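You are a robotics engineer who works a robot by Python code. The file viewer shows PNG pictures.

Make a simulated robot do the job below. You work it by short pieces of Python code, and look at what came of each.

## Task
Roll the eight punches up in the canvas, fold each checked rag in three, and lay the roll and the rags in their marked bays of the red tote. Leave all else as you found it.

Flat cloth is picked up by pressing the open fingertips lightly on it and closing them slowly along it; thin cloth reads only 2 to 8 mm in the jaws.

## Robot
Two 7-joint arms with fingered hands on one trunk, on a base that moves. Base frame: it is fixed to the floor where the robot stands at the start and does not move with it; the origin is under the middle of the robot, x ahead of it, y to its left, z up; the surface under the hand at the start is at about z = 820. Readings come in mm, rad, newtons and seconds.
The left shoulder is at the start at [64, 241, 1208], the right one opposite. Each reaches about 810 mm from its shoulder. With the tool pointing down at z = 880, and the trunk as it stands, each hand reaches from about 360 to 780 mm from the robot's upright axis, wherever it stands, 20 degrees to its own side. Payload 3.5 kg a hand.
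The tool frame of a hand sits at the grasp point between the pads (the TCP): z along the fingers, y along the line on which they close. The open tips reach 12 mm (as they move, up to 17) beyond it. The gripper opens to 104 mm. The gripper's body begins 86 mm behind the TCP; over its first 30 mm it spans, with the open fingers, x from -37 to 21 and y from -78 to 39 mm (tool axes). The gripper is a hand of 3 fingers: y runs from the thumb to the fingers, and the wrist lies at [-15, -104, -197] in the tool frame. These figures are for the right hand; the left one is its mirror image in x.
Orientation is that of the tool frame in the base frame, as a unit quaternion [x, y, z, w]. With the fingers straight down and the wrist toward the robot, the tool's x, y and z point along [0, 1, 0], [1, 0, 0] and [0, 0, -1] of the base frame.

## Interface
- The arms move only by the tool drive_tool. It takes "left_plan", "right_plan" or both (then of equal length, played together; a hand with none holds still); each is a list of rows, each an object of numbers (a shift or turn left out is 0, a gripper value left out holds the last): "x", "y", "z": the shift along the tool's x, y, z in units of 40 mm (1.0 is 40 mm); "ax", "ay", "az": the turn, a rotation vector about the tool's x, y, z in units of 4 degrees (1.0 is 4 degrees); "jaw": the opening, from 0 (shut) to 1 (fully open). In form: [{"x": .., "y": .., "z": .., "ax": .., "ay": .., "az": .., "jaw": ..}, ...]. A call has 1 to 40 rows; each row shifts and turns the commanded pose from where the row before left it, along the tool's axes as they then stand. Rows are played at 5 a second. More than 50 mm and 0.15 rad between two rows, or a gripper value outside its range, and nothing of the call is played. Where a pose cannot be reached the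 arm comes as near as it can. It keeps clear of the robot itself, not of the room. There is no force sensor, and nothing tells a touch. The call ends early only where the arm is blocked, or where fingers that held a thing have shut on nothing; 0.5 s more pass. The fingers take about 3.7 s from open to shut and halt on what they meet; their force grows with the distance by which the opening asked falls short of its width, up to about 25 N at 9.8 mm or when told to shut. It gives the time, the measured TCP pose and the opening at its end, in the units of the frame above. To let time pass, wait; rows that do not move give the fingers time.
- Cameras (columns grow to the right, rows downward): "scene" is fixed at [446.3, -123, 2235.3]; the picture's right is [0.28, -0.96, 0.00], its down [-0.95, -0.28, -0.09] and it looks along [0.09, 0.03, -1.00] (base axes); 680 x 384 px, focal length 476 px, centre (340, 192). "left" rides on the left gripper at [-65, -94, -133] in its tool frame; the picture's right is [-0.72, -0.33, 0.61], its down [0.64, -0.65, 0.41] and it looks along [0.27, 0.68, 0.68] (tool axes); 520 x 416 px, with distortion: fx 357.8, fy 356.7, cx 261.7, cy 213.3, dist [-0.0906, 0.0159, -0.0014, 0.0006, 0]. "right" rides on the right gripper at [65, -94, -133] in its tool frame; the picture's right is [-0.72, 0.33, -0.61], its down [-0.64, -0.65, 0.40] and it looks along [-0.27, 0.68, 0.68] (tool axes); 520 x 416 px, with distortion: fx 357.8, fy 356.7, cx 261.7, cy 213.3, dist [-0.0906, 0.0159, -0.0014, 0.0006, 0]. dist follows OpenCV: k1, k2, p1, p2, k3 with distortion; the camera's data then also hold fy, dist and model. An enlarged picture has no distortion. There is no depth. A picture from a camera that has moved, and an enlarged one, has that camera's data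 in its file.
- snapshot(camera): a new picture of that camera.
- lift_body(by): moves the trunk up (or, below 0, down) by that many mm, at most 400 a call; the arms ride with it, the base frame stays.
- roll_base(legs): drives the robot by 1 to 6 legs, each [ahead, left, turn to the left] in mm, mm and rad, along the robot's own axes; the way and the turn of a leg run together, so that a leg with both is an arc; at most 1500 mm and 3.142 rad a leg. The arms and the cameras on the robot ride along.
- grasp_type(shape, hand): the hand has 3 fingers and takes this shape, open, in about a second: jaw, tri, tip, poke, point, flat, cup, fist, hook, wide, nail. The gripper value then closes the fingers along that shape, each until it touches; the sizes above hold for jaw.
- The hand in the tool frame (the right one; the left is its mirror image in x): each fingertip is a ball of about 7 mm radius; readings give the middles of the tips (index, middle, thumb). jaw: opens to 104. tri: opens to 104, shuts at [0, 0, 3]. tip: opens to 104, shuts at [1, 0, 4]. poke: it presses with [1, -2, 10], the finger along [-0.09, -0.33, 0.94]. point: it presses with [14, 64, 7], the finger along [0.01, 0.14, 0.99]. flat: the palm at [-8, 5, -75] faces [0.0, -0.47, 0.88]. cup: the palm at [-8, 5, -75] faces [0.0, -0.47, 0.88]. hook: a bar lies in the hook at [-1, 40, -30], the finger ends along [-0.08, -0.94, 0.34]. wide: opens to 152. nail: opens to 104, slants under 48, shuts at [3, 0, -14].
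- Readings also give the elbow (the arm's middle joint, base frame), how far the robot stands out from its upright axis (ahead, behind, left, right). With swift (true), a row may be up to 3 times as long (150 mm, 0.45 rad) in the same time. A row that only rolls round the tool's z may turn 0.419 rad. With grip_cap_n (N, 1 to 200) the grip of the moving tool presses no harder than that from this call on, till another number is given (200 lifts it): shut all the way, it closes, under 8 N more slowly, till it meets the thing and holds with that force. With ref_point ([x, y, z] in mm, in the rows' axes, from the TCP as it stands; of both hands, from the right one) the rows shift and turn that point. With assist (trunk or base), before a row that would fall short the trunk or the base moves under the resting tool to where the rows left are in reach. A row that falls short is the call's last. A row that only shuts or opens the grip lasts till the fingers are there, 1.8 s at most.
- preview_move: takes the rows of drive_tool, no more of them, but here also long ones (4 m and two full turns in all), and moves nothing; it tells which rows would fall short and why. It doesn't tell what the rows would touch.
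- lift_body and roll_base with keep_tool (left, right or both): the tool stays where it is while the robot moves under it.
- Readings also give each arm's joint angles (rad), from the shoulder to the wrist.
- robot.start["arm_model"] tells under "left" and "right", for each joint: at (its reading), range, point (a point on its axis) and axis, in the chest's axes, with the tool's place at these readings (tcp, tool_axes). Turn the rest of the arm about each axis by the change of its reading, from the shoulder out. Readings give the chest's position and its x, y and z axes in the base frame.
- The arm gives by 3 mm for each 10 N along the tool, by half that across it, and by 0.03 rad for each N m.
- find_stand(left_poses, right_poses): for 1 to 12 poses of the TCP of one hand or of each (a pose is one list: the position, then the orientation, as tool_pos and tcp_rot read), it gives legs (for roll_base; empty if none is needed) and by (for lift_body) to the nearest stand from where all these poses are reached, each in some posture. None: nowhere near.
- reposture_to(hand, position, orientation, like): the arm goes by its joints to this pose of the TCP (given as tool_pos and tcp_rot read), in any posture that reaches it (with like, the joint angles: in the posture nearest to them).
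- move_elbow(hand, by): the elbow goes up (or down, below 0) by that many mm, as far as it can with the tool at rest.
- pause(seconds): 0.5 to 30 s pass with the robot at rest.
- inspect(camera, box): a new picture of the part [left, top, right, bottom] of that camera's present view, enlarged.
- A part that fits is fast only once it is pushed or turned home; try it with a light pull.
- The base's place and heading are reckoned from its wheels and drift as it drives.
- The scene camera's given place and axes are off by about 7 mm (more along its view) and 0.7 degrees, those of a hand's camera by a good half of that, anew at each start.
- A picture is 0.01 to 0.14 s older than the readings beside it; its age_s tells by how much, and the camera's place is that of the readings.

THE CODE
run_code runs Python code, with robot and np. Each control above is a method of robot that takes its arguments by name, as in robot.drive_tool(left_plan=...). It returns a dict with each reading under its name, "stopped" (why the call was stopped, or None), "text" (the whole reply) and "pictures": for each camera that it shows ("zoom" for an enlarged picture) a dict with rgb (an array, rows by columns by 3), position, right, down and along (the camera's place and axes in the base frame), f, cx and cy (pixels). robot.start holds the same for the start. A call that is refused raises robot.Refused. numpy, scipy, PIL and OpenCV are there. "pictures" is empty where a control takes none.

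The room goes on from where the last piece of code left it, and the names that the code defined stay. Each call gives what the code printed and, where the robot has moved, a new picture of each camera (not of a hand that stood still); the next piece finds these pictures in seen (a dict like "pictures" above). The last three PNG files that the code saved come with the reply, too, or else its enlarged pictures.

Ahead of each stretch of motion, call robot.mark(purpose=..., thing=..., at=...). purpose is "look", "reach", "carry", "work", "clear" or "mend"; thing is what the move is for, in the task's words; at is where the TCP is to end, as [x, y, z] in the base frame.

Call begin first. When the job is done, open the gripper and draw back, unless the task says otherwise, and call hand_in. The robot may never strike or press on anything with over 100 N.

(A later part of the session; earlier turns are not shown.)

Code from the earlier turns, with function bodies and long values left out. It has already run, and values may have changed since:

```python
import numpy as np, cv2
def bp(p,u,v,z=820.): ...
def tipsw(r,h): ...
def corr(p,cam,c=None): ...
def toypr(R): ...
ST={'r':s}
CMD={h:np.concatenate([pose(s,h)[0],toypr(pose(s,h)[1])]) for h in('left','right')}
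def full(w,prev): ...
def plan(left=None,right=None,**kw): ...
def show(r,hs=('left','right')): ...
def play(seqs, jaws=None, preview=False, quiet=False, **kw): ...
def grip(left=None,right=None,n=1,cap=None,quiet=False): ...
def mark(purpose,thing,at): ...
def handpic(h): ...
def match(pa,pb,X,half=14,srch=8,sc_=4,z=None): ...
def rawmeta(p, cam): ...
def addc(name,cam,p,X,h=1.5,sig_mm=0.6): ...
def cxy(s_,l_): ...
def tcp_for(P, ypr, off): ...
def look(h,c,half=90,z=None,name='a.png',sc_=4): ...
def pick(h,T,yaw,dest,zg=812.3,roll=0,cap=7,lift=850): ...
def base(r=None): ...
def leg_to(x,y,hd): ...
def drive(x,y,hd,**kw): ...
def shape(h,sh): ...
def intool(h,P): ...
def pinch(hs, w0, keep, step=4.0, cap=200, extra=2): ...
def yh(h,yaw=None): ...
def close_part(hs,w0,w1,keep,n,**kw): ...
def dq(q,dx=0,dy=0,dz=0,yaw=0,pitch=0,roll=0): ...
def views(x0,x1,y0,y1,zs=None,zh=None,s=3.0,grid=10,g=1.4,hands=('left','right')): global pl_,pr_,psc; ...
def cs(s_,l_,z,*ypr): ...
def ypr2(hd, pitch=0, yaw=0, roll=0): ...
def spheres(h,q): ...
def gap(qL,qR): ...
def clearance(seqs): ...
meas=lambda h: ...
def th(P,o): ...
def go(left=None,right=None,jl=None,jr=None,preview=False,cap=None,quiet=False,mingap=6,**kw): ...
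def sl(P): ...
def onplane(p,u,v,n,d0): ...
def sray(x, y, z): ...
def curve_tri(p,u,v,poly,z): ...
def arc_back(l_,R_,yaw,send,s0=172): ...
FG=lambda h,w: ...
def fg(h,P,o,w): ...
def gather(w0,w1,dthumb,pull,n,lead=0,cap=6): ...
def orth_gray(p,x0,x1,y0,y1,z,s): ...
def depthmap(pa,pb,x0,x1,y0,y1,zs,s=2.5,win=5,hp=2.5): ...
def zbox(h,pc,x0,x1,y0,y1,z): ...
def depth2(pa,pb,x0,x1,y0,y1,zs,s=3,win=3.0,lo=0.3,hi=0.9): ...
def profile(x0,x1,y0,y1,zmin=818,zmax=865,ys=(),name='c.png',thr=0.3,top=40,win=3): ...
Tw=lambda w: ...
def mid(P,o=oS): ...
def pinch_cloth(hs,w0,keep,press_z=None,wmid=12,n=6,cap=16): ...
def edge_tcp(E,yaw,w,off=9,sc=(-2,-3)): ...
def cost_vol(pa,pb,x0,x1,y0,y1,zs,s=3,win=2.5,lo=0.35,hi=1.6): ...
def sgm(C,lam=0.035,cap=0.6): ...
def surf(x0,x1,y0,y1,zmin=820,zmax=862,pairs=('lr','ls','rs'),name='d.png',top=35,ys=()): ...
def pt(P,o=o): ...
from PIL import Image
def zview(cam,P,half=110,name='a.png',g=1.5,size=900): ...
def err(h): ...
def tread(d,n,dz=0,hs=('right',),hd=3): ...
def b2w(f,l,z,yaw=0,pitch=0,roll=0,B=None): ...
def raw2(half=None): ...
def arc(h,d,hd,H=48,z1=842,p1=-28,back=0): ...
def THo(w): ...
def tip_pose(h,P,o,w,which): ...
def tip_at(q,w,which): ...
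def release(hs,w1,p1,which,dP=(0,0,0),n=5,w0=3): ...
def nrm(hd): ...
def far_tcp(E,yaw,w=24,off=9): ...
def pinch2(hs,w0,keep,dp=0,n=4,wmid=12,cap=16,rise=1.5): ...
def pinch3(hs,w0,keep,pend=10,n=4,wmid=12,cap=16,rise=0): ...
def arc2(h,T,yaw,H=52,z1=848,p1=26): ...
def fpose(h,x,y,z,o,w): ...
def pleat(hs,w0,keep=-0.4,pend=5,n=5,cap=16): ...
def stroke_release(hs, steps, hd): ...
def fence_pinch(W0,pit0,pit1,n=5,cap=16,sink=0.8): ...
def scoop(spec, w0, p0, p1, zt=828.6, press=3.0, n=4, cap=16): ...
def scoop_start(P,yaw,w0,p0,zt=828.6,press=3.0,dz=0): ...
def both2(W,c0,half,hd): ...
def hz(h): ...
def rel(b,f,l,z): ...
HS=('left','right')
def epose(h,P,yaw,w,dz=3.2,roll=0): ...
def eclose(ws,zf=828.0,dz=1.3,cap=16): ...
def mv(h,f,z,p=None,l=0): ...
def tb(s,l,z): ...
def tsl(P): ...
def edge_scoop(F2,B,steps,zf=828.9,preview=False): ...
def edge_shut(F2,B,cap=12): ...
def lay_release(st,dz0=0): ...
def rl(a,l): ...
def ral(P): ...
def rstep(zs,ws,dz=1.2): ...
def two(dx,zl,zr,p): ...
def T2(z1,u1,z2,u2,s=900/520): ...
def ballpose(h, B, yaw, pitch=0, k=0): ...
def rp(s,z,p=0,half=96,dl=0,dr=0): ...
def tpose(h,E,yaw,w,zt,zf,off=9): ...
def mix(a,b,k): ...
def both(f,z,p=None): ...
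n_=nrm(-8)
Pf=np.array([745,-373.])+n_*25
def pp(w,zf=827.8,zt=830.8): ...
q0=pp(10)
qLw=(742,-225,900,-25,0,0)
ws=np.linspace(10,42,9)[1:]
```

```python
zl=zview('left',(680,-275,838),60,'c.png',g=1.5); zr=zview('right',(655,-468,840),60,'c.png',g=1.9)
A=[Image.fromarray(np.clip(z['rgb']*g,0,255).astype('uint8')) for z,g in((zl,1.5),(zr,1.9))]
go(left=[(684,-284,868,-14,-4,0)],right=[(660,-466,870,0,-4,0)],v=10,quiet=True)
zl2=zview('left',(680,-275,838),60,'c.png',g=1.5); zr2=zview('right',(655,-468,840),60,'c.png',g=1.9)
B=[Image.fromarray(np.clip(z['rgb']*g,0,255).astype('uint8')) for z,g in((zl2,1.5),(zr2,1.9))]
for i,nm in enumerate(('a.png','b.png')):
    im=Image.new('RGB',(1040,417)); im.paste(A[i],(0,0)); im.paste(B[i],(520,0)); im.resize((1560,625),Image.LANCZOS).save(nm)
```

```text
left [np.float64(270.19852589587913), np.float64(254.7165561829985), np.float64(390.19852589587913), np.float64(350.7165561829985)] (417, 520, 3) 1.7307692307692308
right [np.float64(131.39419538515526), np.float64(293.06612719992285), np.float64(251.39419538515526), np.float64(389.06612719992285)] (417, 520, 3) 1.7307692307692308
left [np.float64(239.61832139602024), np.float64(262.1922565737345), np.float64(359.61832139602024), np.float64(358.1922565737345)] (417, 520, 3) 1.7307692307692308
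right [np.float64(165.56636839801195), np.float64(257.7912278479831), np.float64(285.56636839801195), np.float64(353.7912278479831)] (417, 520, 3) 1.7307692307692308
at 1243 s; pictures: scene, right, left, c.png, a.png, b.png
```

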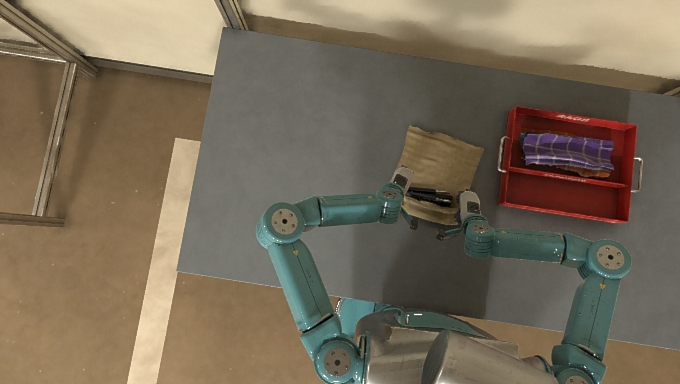

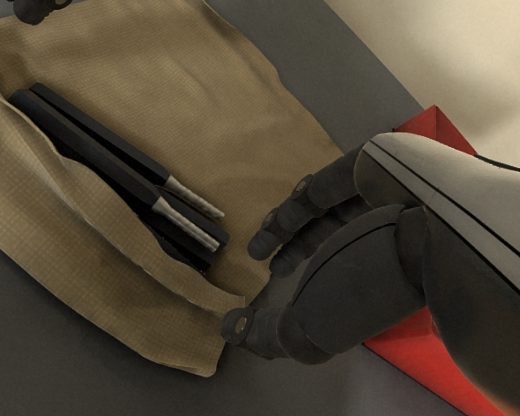

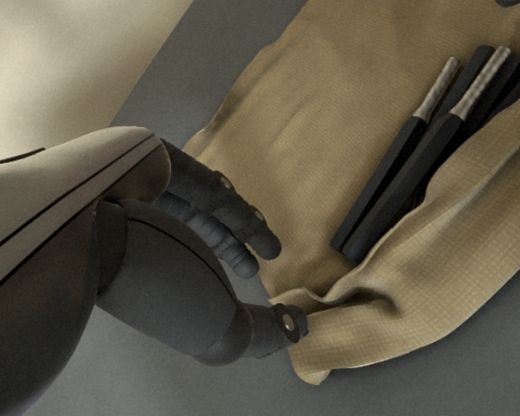

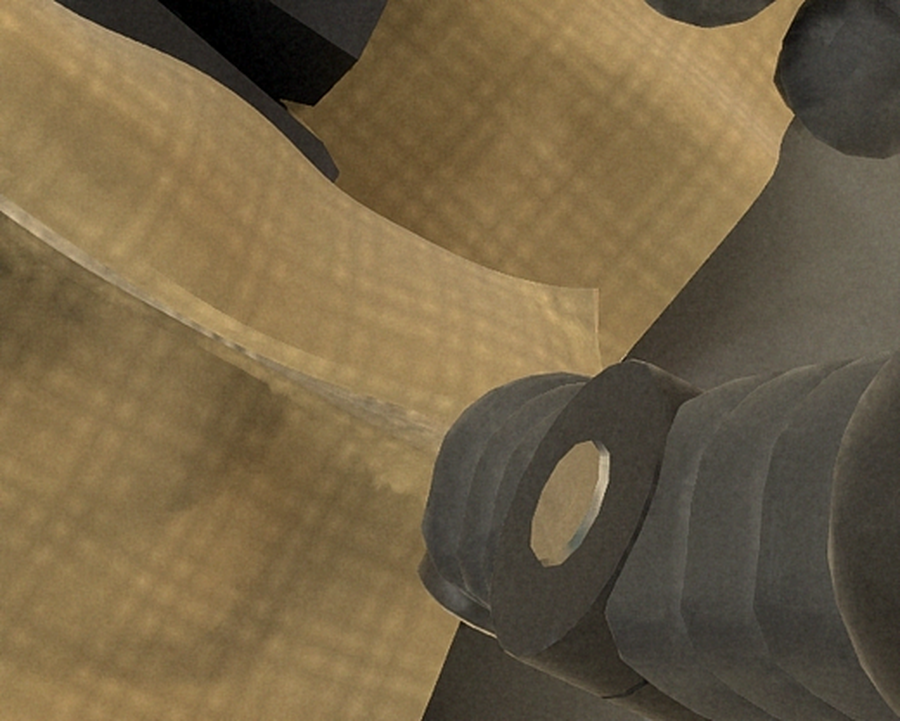

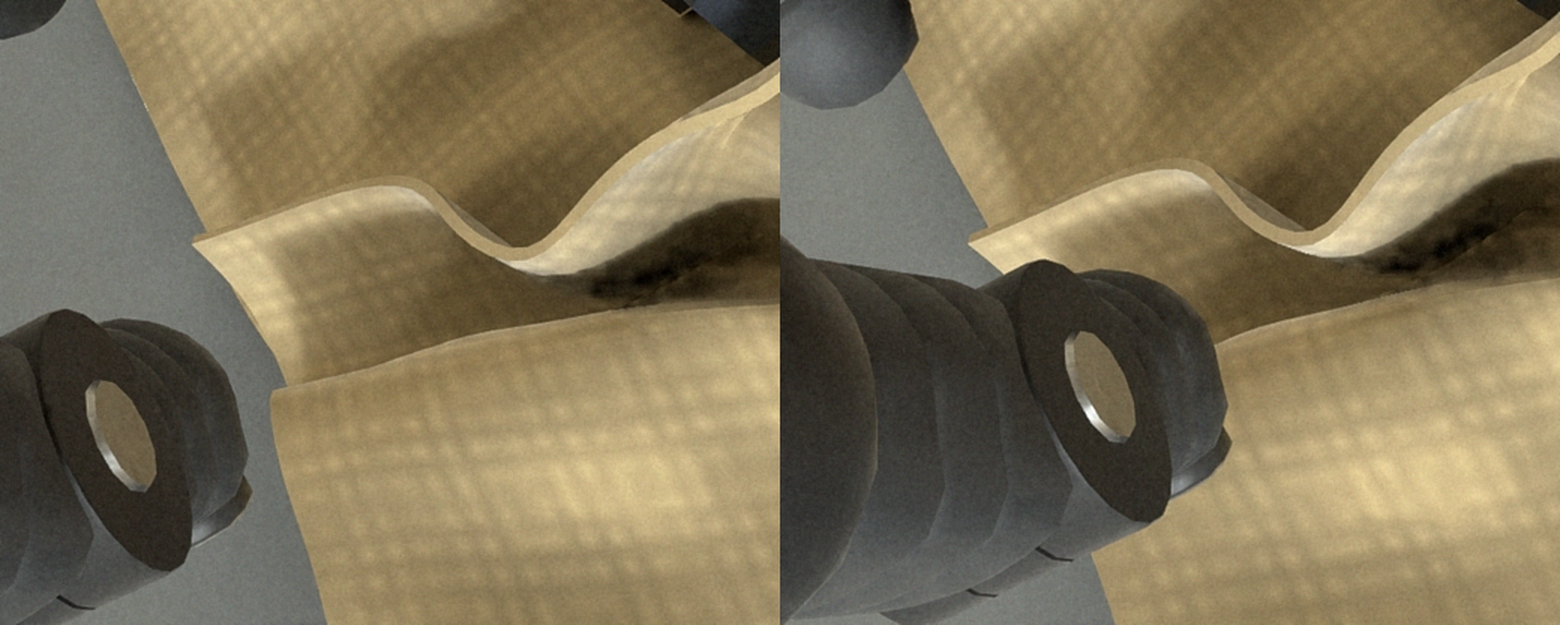

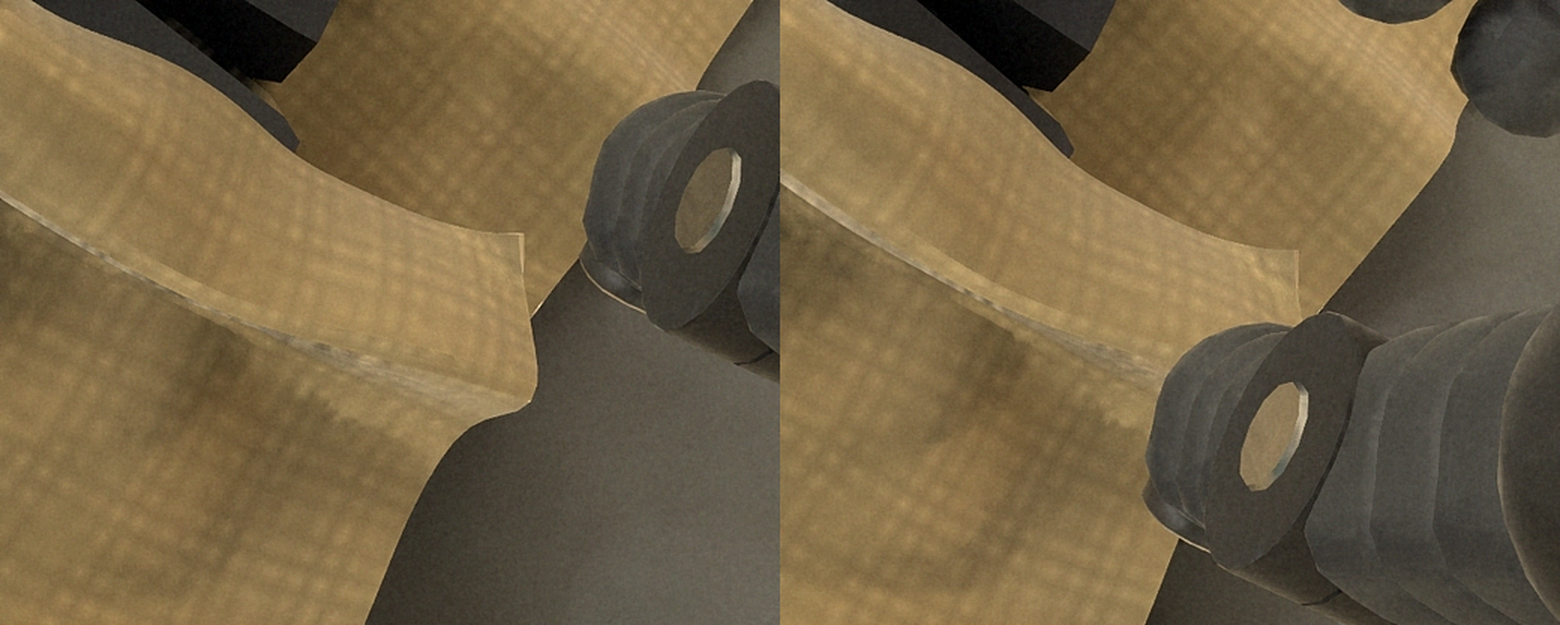

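```python
def T3(z1,u1,z2,u2): return T2(z1,u1,z2,(u2[0]-780,u2[1]),s=1.5)
print('L corner',T3(zl,(193,242),zl2,(969,242)),'crest',T3(zl,(405,180),zl2,(1188,162)),'dip',T3(zl,(525,253),zl2,(1308,238)),'up',T3(zl,(740,100),zl2,(1528,62)),'ridge',T3(zl,(490,332),zl2,(1272,325)))
print('R corner',T3(zr,(524,233),zr2,(1299,250)),'edge',T3(zr,(298,152),zr2,(1073,158)),'ridge',T3(zr,(200,305),zr2,(975,297)))
```

```text
L corner (array([ 702.7, -263.4,  833.7]), [0.1, 0.1]) crest (array([ 692.7, -282.8,  829.3]), [0.1, 0.1]) dip (array([ 672.2, -288.6,  841.9]), [0.1, 0.1]) up (array([ 669.3, -310.4,  838.3]), [0.2, 0.2]) ridge (array([ 668.3, -282.3,  844.7]), [0.3, 0.3])
R corner (array([ 666.7, -475.6,  840.6]), [0.1, 0.1]) edge (array([ 662.8, -454. ,  835.9]), [0.0, 0.0]) ridge (array([ 647.3, -453. ,  835.4]), [0.3, 0.3])
at 1243 s; pictures: none, as the robot has not moved
```

```python
def tfpose(h,T,yaw,w,zt,zf):
    pit=np.degrees(np.arcsin((zf-zt+1.3)/(w+15.))); return tip_pose(h,[*T,zt],(yaw,pit,0),w,'t')
qL=tfpose('left',(676,-276),-18,22,833.5,831.3); qR=tfpose('right',(641,-467),0,24,837,832)
print(np.round(qL,1),np.round(qR,1),gap(qL,qR))
go(left=[dq(qL,2,0,20),qL],right=[dq(qR,0,0,16),qR],jl=22,jr=24,v=9,v1=2.5,blend=6,quiet=True)
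for h in HS: print(np.round(tipsw(ST['r'],h),1).tolist(),np.round(err(h),1))
pinch_cloth(HS,23,{'left':-0.7,'right':-0.2},n=3,cap=22)
mark('work','roll punches in canvas',(685,-280,860))
go(left=[dq(CMD['left'],-4,0,22)],right=[dq(CMD['right'],0,0,20)],v=7)
for h in HS: print(ST['r'][h+'_fingertips'])
raw2(120)
```

```text
[ 693.2 -281.6  835.6  -18.    -1.4    0. ] [ 660.2 -467.   837.7    0.    -5.4    0. ] (np.float64(45.4), (np.int64(0), np.int64(0)))
[[709.1, -291.5, 830.3], [714.5, -275.1, 830.3], [675.9, -274.2, 832.5]] [ 0.7  1.6 -1.2]
[[680.0, -461.7, 832.4], [679.9, -478.2, 831.8], [640.6, -467.1, 836.9]] [ 0.7 -0.3  0.1]
[[-5.5, 9.8, 2.5], [10.9, 8.7, 1.4], [-0.7, -4.0, -0.6]]
[[5.7, 8.2, 2.4], [-11.1, 11.8, 3.5], [0.0, -5.2, -0.1]]
L t 1246.4 pos [ 690.  -278.6  835.9] ypr [-17.9  -1.4  -0.2] err [ 0.5  1.8 -1.2] w 2.4 el [488.0, -11.0, 1164.0] q [1.57, 0.66, -2.0, 1.88, 0.62, -0.82, 1.3]
R t 1246.4 pos [ 659.9 -467.5  838.8] ypr [-0.1 -5.3 -0. ] err [ 0.8 -0.5 -0.4] w 0.0 el [574.0, -753.0, 1117.0] q [1.39, 0.43, -1.8, 1.93, 0.62, -1.43, 1.77]
[[-8.9, 6.1, 2.6], [12.7, 5.2, 1.7], [-0.2, -0.1, 0.3]]
[[6.8, 2.6, 4.0], [-11.3, 1.0, 5.4], [-1.1, -6.8, 3.6]]
L t 1247.7 pos [ 686.3 -278.3  858. ] ypr [-17.9  -1.4  -0.2] err [ 0.8  2.1 -1.1] w 0.4 el [485.0, -5.0, 1176.0] q [1.61, 0.69, -1.99, 1.94, 0.67, -0.86, 1.28]
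R t 1247.7 pos [ 659.8 -467.8  858.7] ypr [-0.1 -5.3 -0. ] err [ 0.7 -0.8 -0.5] w 0.0 el [576.0, -756.0, 1126.0] q [1.42, 0.44, -1.77, 1.97, 0.66, -1.47, 1.76]
[[-5.6, 7.6, 4.0], [11.7, 4.5, 3.0], [2.2, 3.7, -0.8]]
[[7.2, 1.5, 4.0], [-12.8, 1.4, 5.6], [-3.2, 0.5, 2.1]]
left [np.float64(152.242187215665), np.float64(187.1657571984316), np.float64(392.242187215665), np.float64(379.1657571984316)] (417, 520, 3) 1.3461538461538463
right [np.float64(138.2721302286618), np.float64(187.87826460634267), np.float64(378.2721302286618), np.float64(379.87826460634267)] (417, 520, 3) 1.3461538461538463
at 1248 s; pictures: scene, right, left, a.png, b.png
```

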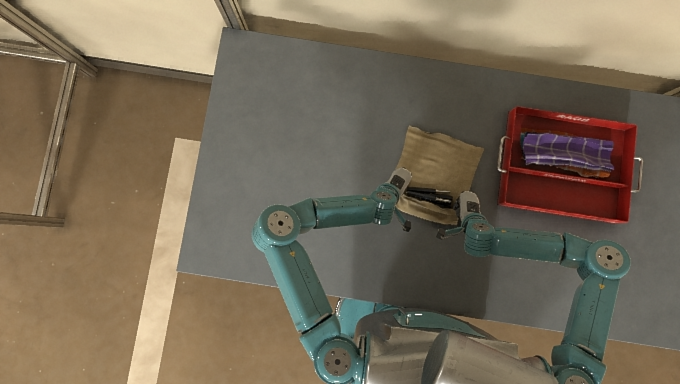

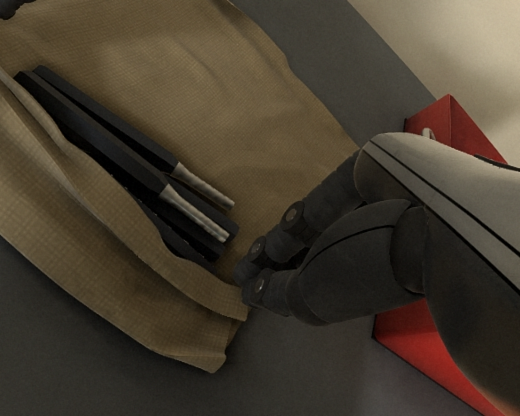

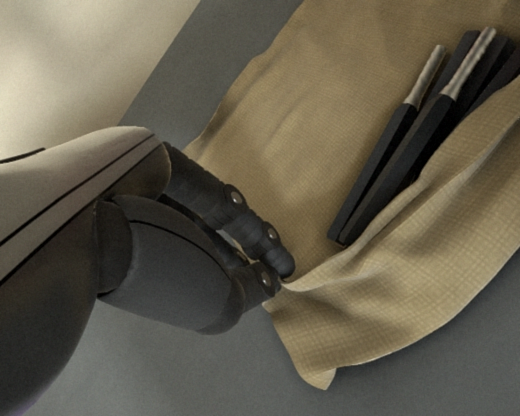

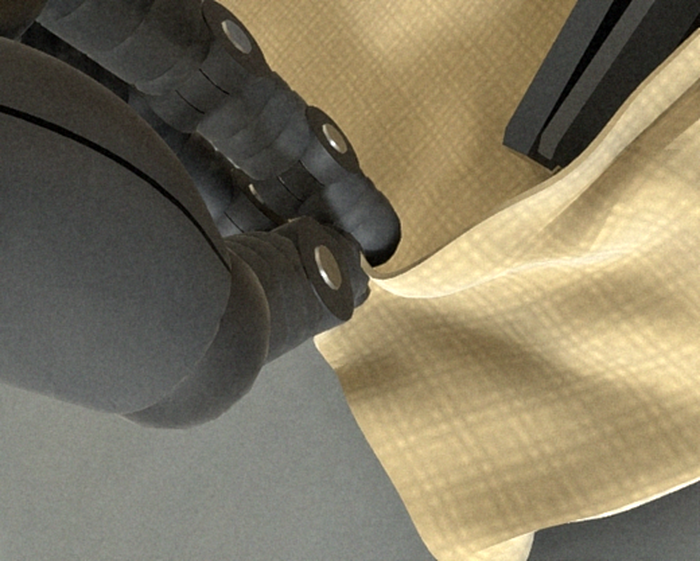

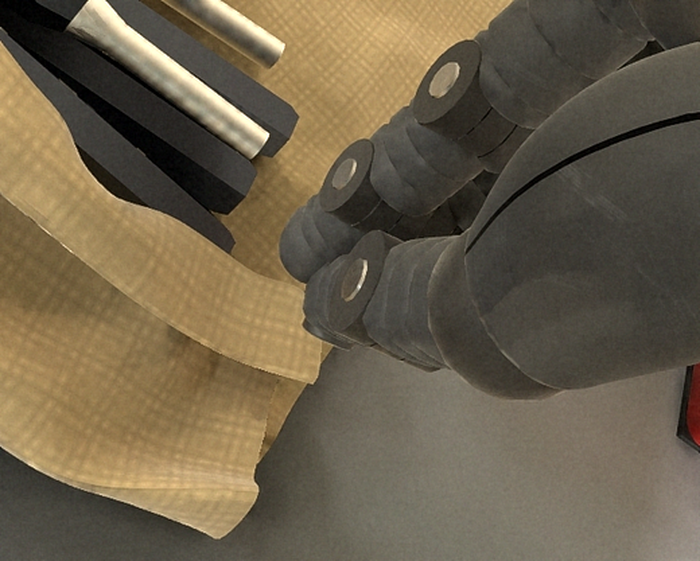

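```python
views(580,900,-530,-230,zs=835,zh=835)
```

```text
[ 581.5 -310.5  993. ] [ 575.4 -400.2 1004.2]
at 1248 s; pictures: c.png, a.png, b.png
```

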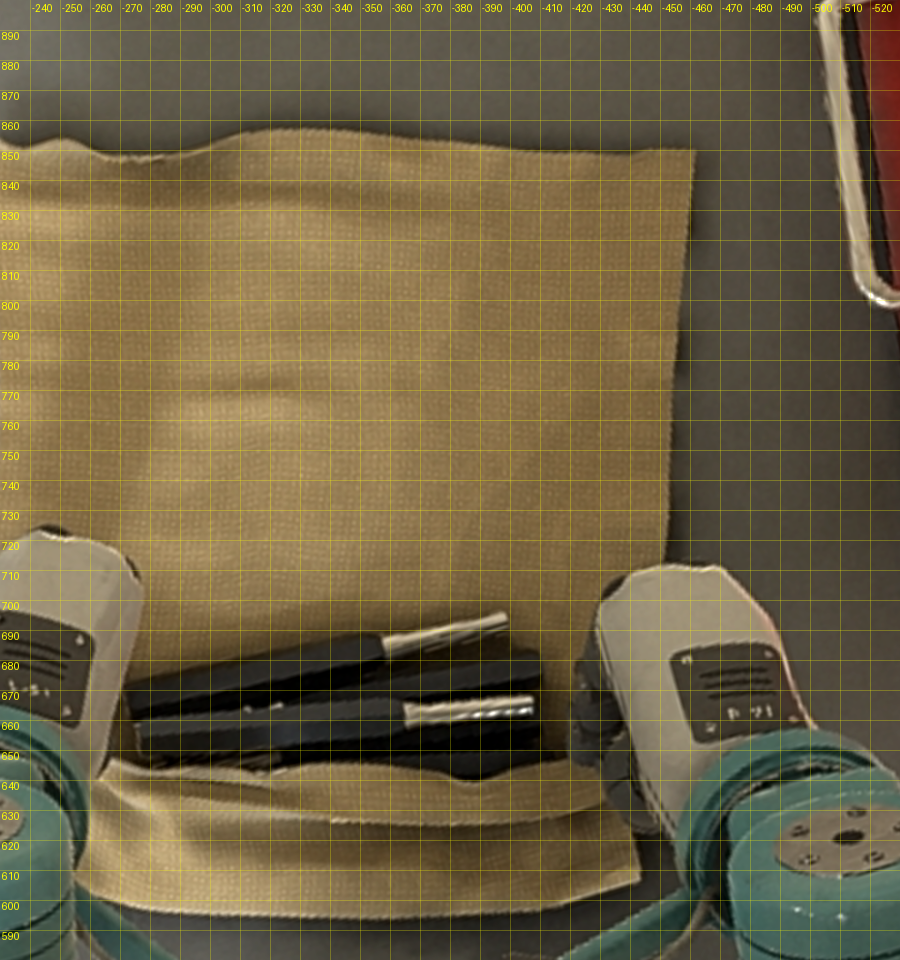

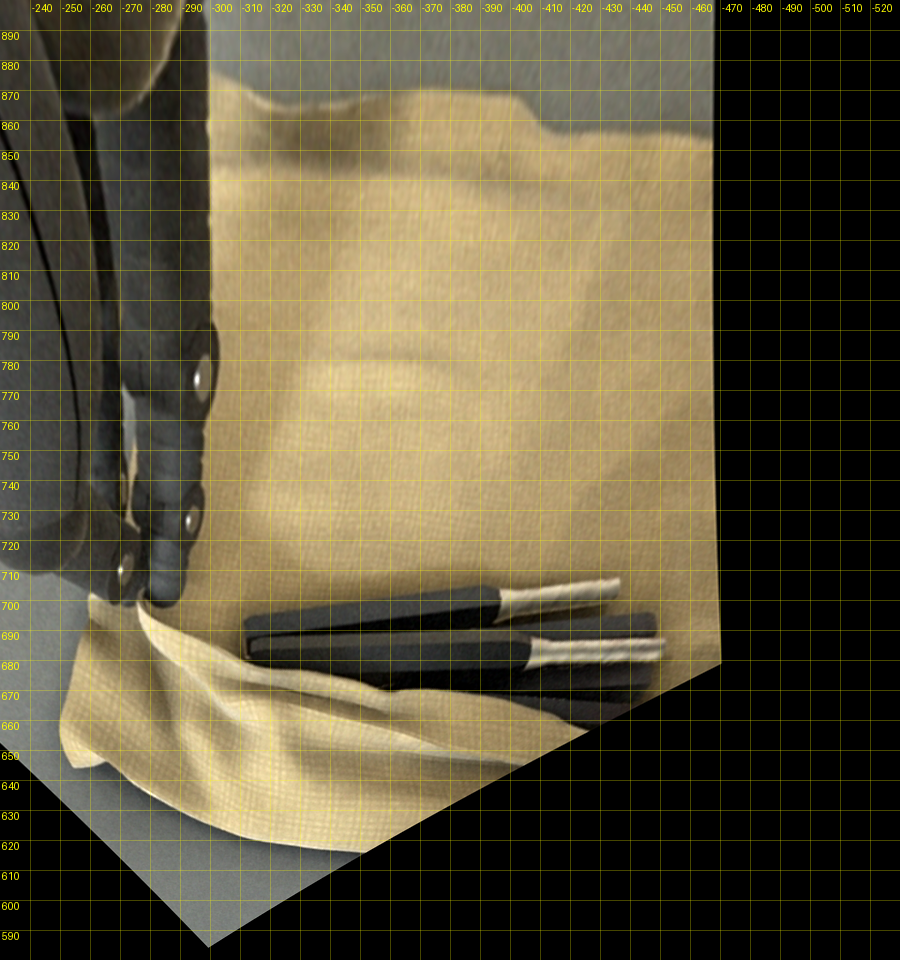

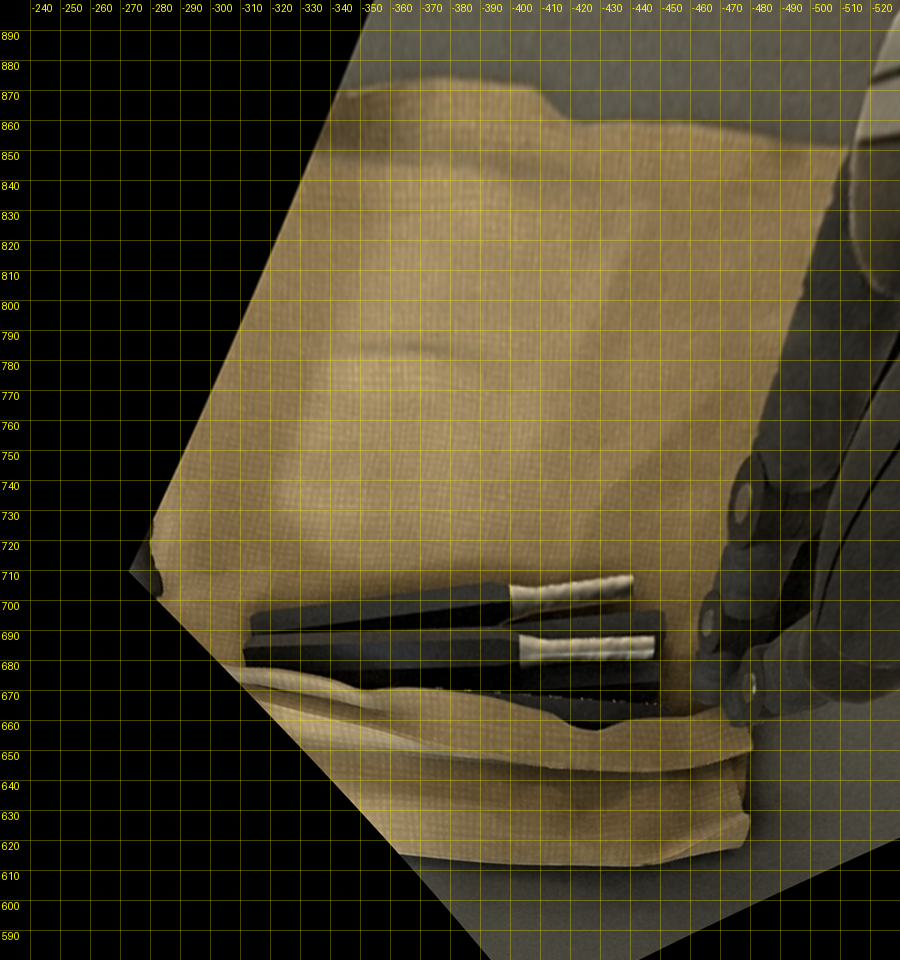

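```python
zR=zview('right',[650,-460,835],70,'a.png',g=1.8)
zL=zview('left',[670,-300,845],110,'b.png',g=1.6)
p=corr(robot.snapshot(camera='right')['pictures']['right'],'right')
Image.fromarray(np.clip(p['rgb']*1.6,0,255).astype('uint8')).resize((1040,832),Image.LANCZOS).save('c.png')
```

```text
right [np.float64(145.4068560692516), np.float64(243.42723500294403), np.float64(285.4068560692516), np.float64(355.42723500294403)] (417, 520, 3) 1.7307692307692308
left [np.float64(225.01689861145314), np.float64(184.33106863145986), np.float64(445.01689861145314), np.float64(360.33106863145986)] (417, 520, 3) 1.7307692307692308
at 1248 s; pictures: a.png, b.png, c.png
```

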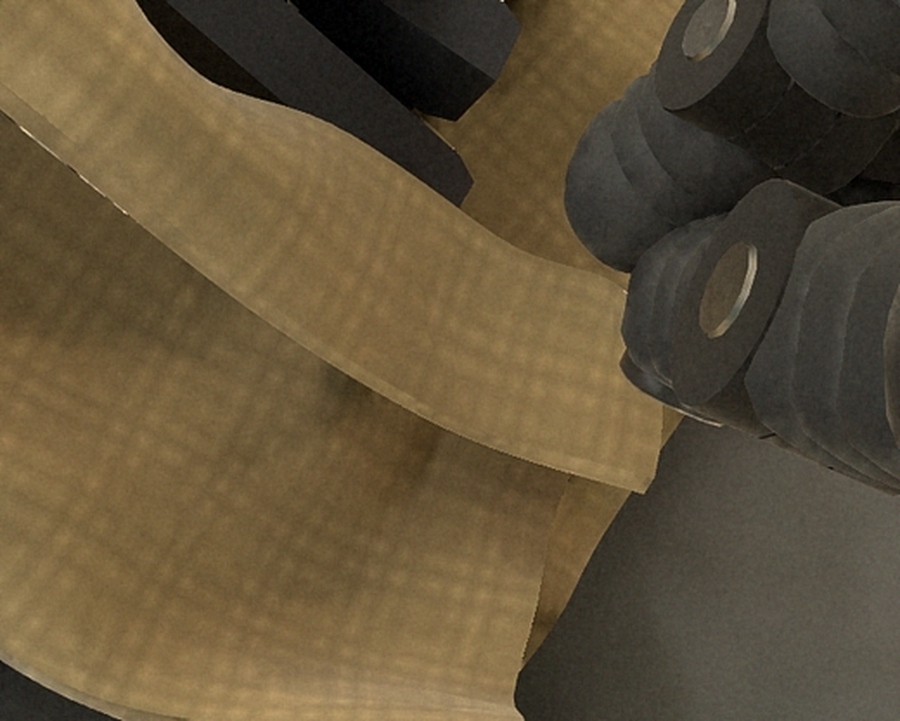

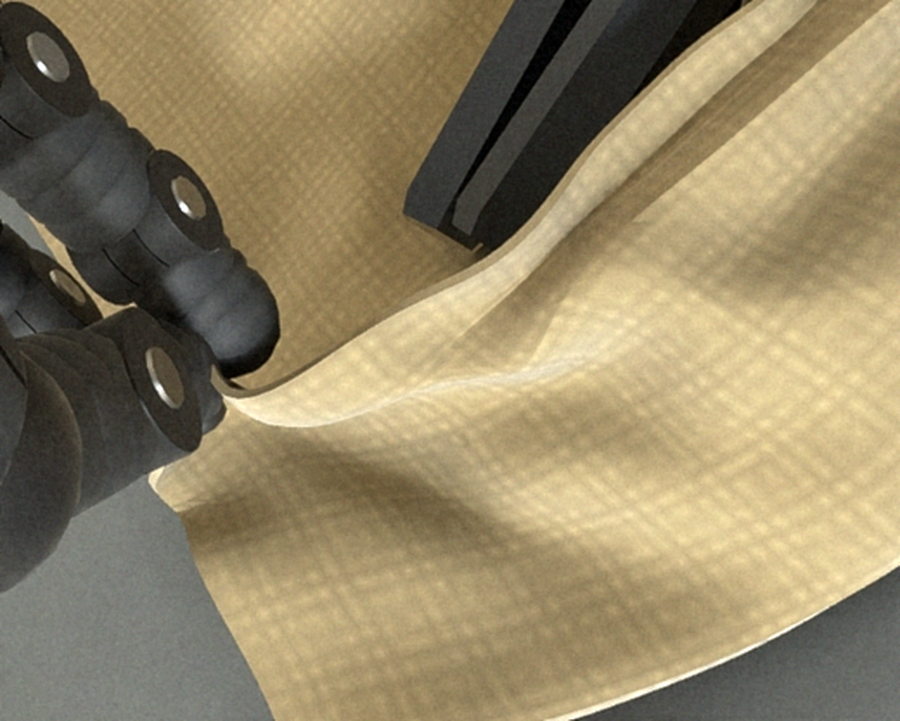

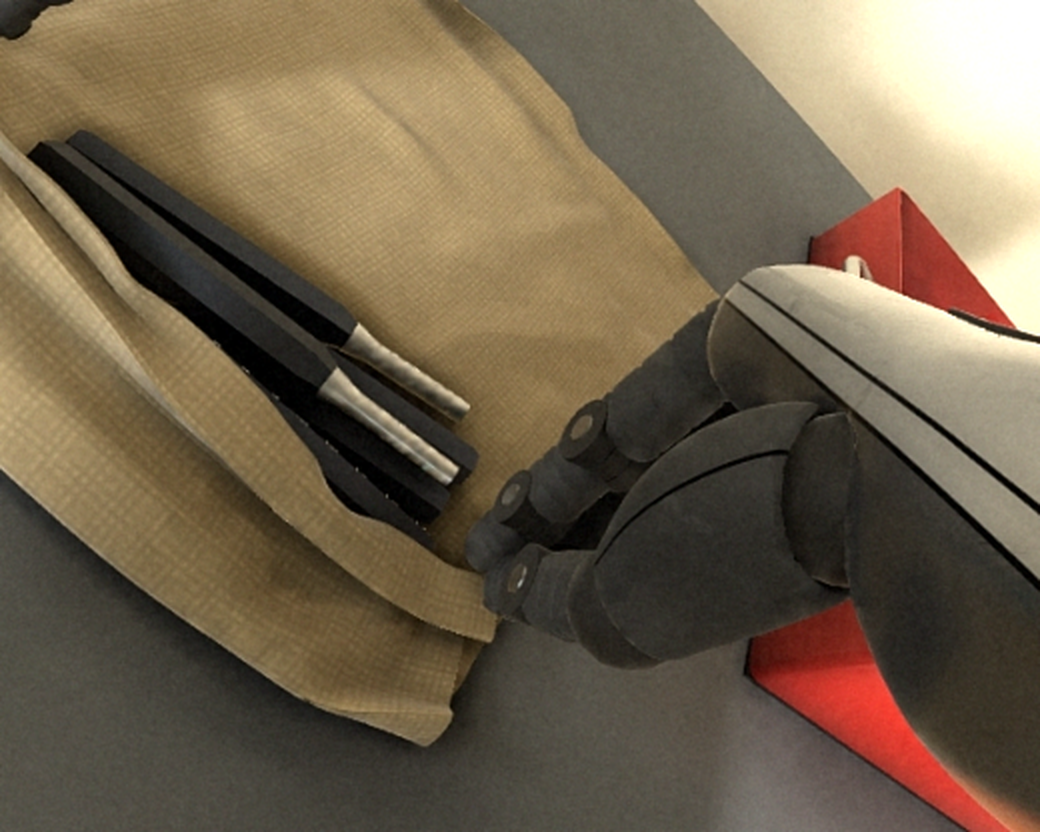

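```python
mark('mend','canvas, near edge (right end)',[655,-467,835])
q=fpose('right',679,-468,846,(-3,1.5,0),34)
print(q, tip_at(q,34,'t'))
go(right=[q],jr={0:17,1:34},v=60)
grip(right=34,n=2,quiet=True)
print(np.round(tipsw(ST['r'],'right'),1))
zR2=zview('right',[650,-460,835],70,'a.png',g=1.8)
```

```text
[ 654.9 -466.7  848.9   -3.     1.5    0. ] [ 631.1 -465.5  845.7]
R t 1249.6 pos [ 655.5 -467.4  848.9] ypr [-3.   1.4 -0. ] err [ 0.6 -0.7  0. ] w 35.2 el [575.0, -746.0, 1115.0] q [1.39, 0.4, -1.84, 2.01, 0.5, -1.56, 1.91]
[[ 679.4 -463.1  845.6]
 [ 678.5 -479.2  845.7]
 [ 629.5 -465.9  845.3]]
right [np.float64(158.42293664254242), np.float64(236.87793997524443), np.float64(298.4229366425424), np.float64(348.87793997524443)] (417, 520, 3) 1.7307692307692308
at 1250 s; pictures: scene, right, a.png
```

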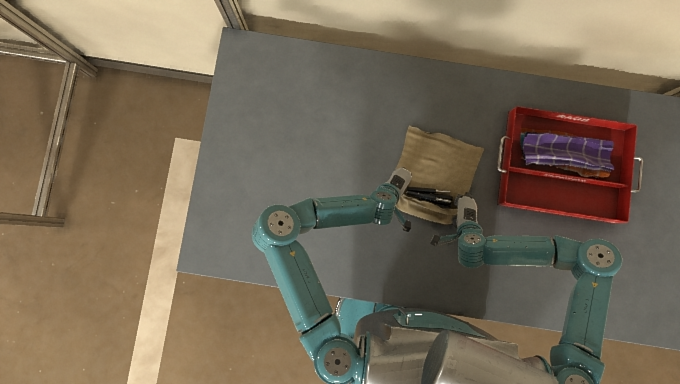

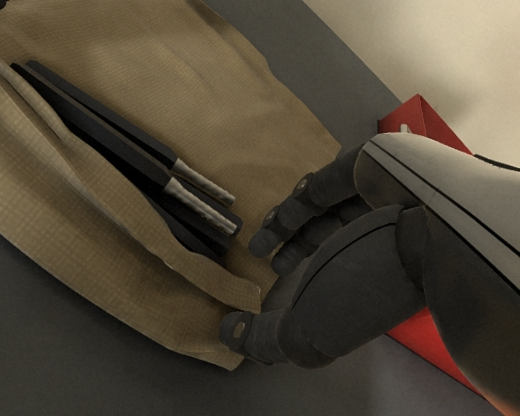

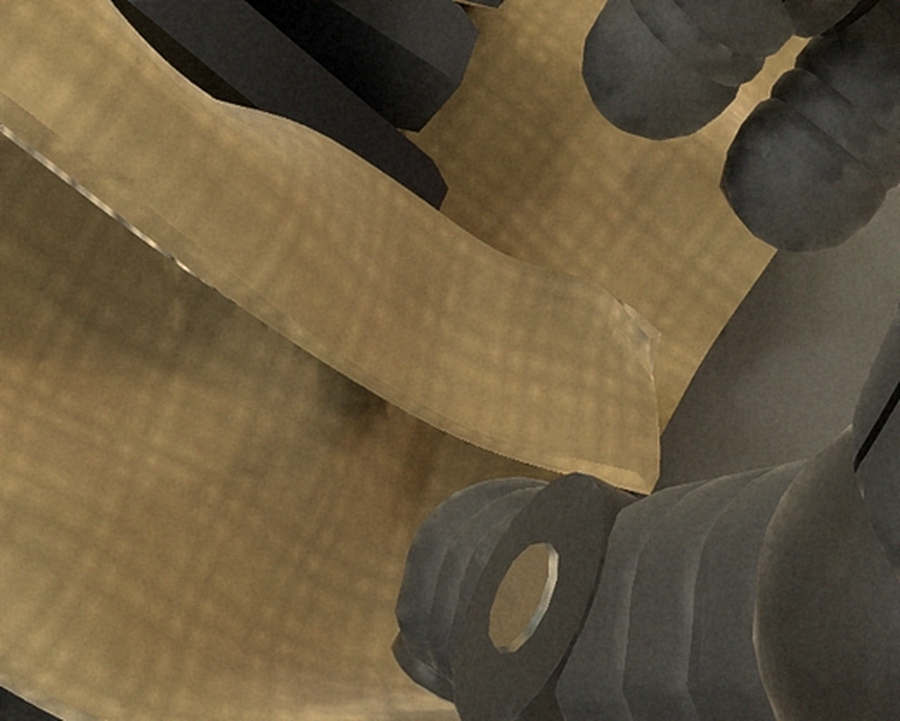

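```python
print(zR['position'],zR2['position'])
print(T2(zR,(645,492),zR2,(653,494)))
print(T2(zR,(472,188),zR2,(448,190)))
print(T2(zR,(456,121),zR2,(420,131)))
for z in (828,833,838,843):
    s=900/520
    print(z,[np.round(bp(zR2,u/s,v/s,z),0) for u,v in[(653,494),(660,335),(500,255),(500,450),(448,190),(420,131)]])
```

```text
[ 575.4 -400.2 1004.2] [ 558.1 -394.5  983.6]
(array([ 650.1, -481.2,  834.8]), [0.1, 0.1])
(array([ 663.6, -453.9,  834.1]), [0.1, 0.1])
(array([ 670.4, -451.1,  829.3]), [0.0, 0.0])
828 [array([ 654., -485.,  828.]), array([ 668., -481.,  828.]), array([ 666., -463.,  828.]), array([ 649., -470.,  828.]), array([ 668., -456.,  828.]), array([ 671., -452.,  828.])]
833 [array([ 651., -482.,  833.]), array([ 665., -478.,  833.]), array([ 662., -461.,  833.]), array([ 647., -467.,  833.]), array([ 664., -454.,  833.]), array([ 668., -450.,  833.])]
838 [array([ 648., -480.,  838.]), array([ 661., -475.,  838.]), array([ 659., -459.,  838.]), array([ 644., -465.,  838.]), array([ 661., -452.,  838.]), array([ 664., -448.,  838.])]
843 [array([ 645., -477.,  843.]), array([ 658., -473.,  843.]), array([ 655., -457.,  843.]), array([ 641., -463.,  843.]), array([ 657., -450.,  843.]), array([ 660., -446.,  843.])]
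at 1250 s; pictures: none, as the robot has not moved
```

```python
q=fpose('right',676,-468.5,831.8,(-3,2,0),34); print(q,tip_at(q,34,'t'))
go(right=[q],v=50)
print(np.round(tipsw(ST['r'],'right'),1))
close_part(['right'],34,12,{'right':0.85},5,grip_cap_n=16)
print(np.round(tipsw(ST['r'],'right'),1))
zR2=zview('right',[660,-465,835],60,'a.png',g=1.8)
```

```text
[ 651.9 -467.2  834.5   -3.     2.     0. ] [ 628.1 -466.   831.1]
R t 1251.1 pos [ 652.2 -467.8  834.5] ypr [-3.   1.8  0. ] err [ 0.3 -0.6  0. ] w 34.4 el [572.0, -745.0, 1105.0] q [1.36, 0.4, -1.86, 1.99, 0.45, -1.55, 1.92]
[[ 676.4 -463.7  831.4]
 [ 675.4 -479.8  831.5]
 [ 626.4 -466.5  830.7]]
R t 1252.7 pos [ 662.1 -468.2  834.2] ypr [-3.   1.8  0. ] err [ 0.8 -0.5 -0.3] w 14.0 el [572.0, -745.0, 1107.1] q [1.36, 0.4, -1.85, 1.96, 0.46, -1.52, 1.9]
[[6.2, 9.5, 2.4], [-9.7, 10.2, 1.9], [1.1, -3.8, -1.1]]
[[ 672.  -462.5  832.1]
 [ 671.8 -478.4  832.6]
 [ 658.3 -466.9  835.2]]
right [np.float64(192.80170541371385), np.float64(235.59386294488826), np.float64(312.8017054137139), np.float64(331.59386294488826)] (417, 520, 3) 1.7307692307692308
at 1253 s; pictures: scene, right, a.png
```

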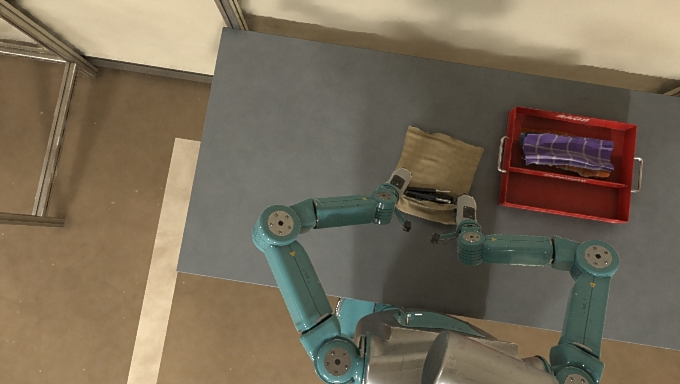

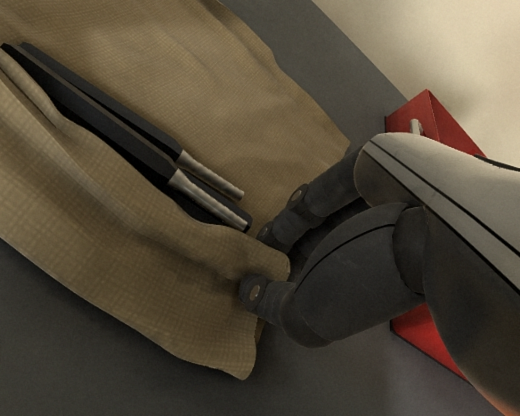

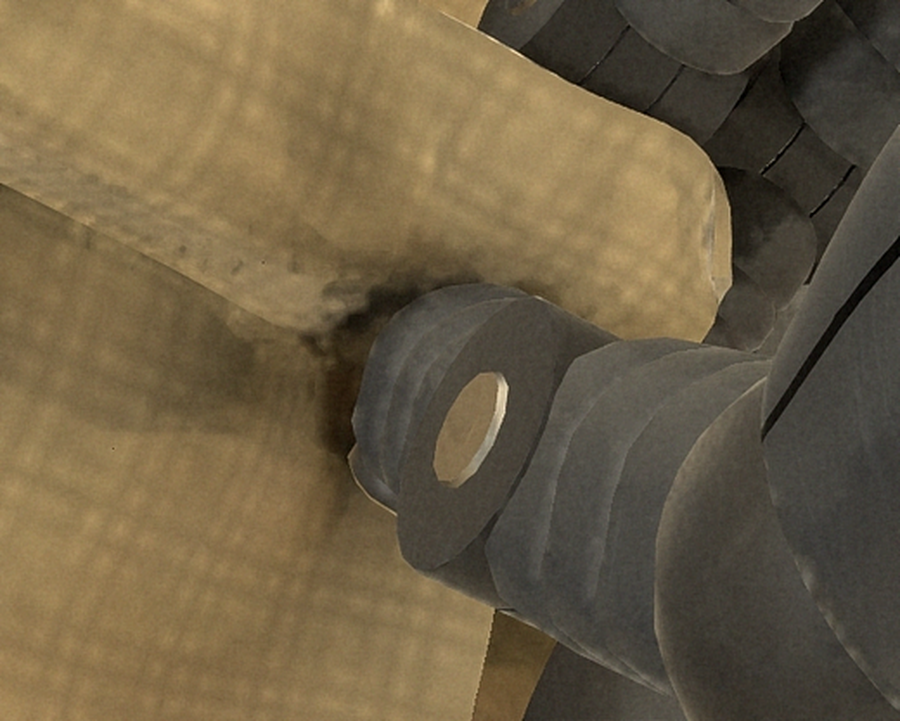

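```python
play({'right':np.array([dq(CMD['right'],0,0,1.5)]*3)},{'right':{0:0}},grip_cap_n=22)
print(ST['r']['right_fingertips'])
mark('work','canvas, near flap over the punches',[675,-469,858])
go(right=[(672,-468.5,856,-3,-1,0)],v=50)
print(ST['r']['right_fingertips'])
raw2(110)
```

```text
R t 1253.6 pos [ 662.  -468.1  835.4] ypr [-3.   1.8  0. ] err [ 0.7 -0.4 -0.6] w 7.6 el [572.0, -746.0, 1107.0] q [1.36, 0.4, -1.85, 1.96, 0.46, -1.52, 1.9]
[[4.2, 7.7, 3.7], [-10.8, 6.4, 0.8], [0.5, -3.7, 0.2]]
R t 1254.7 pos [ 672.5 -468.6  855.6] ypr [-3.1 -1.   0.1] err [ 0.5 -0.1 -0.4] w 5.0 el [575.0, -751.0, 1121.0] q [1.4, 0.42, -1.79, 1.96, 0.57, -1.5, 1.83]
[[8.0, 6.7, 2.3], [-9.8, 6.0, 2.2], [0.5, -2.7, 0.4]]
left [np.float64(162.35247250154828), np.float64(195.29761522797736), np.float64(382.3524725015483), np.float64(371.29761522797736)] (417, 520, 3) 1.3461538461538463
right [np.float64(147.99495313818966), np.float64(196.43208955965952), np.float64(367.99495313818966), np.float64(372.4320895596595)] (417, 520, 3) 1.3461538461538463
at 1255 s; pictures: scene, right, a.png, b.png
```

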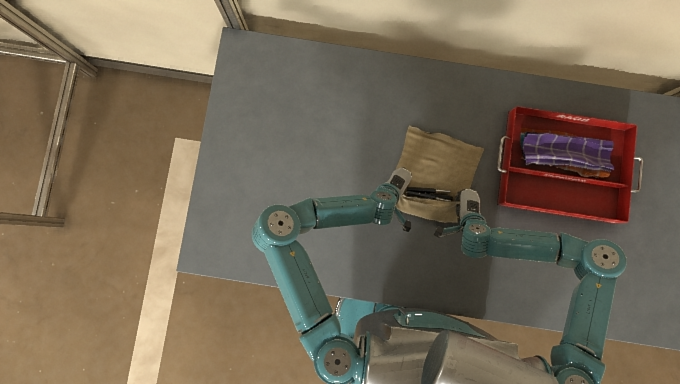

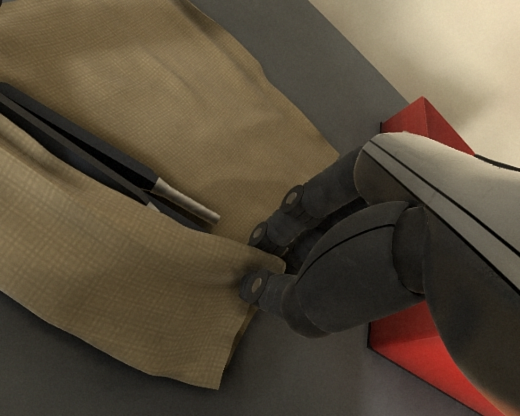

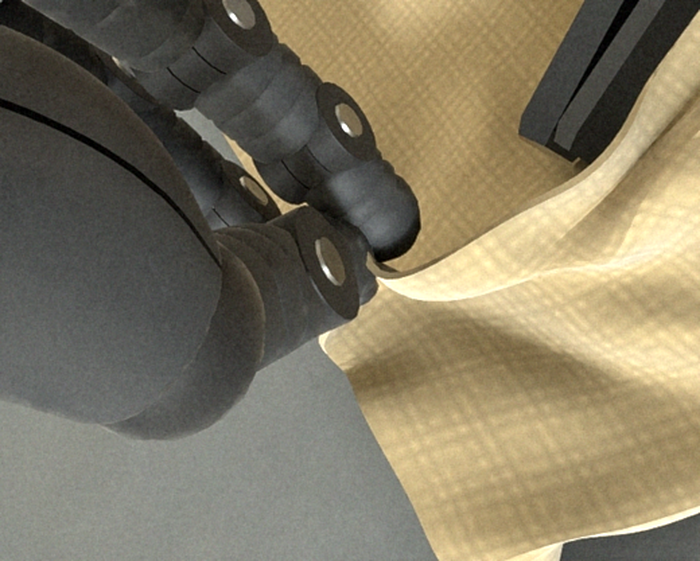

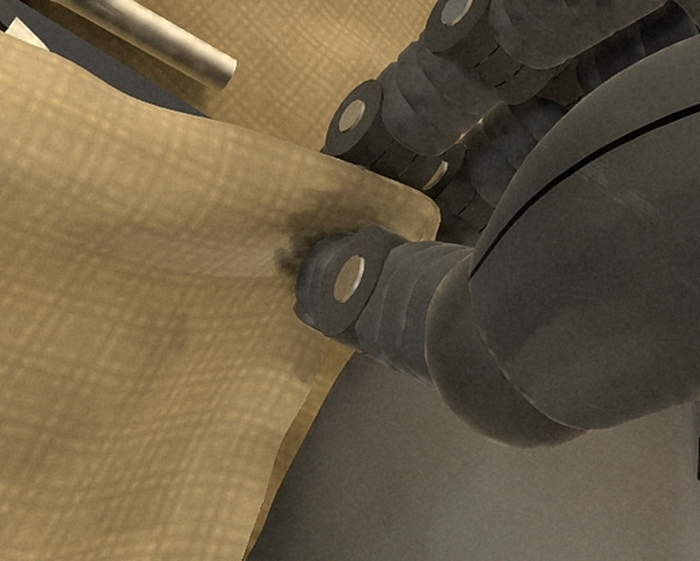

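```python
views(580,760,-520,-240,zs=830,zh=830,s=3.5)
```

```text
[ 581.4 -310.5  993. ] [ 580.8 -396.5  994.5]
at 1257 s; pictures: c.png, a.png, b.png
```

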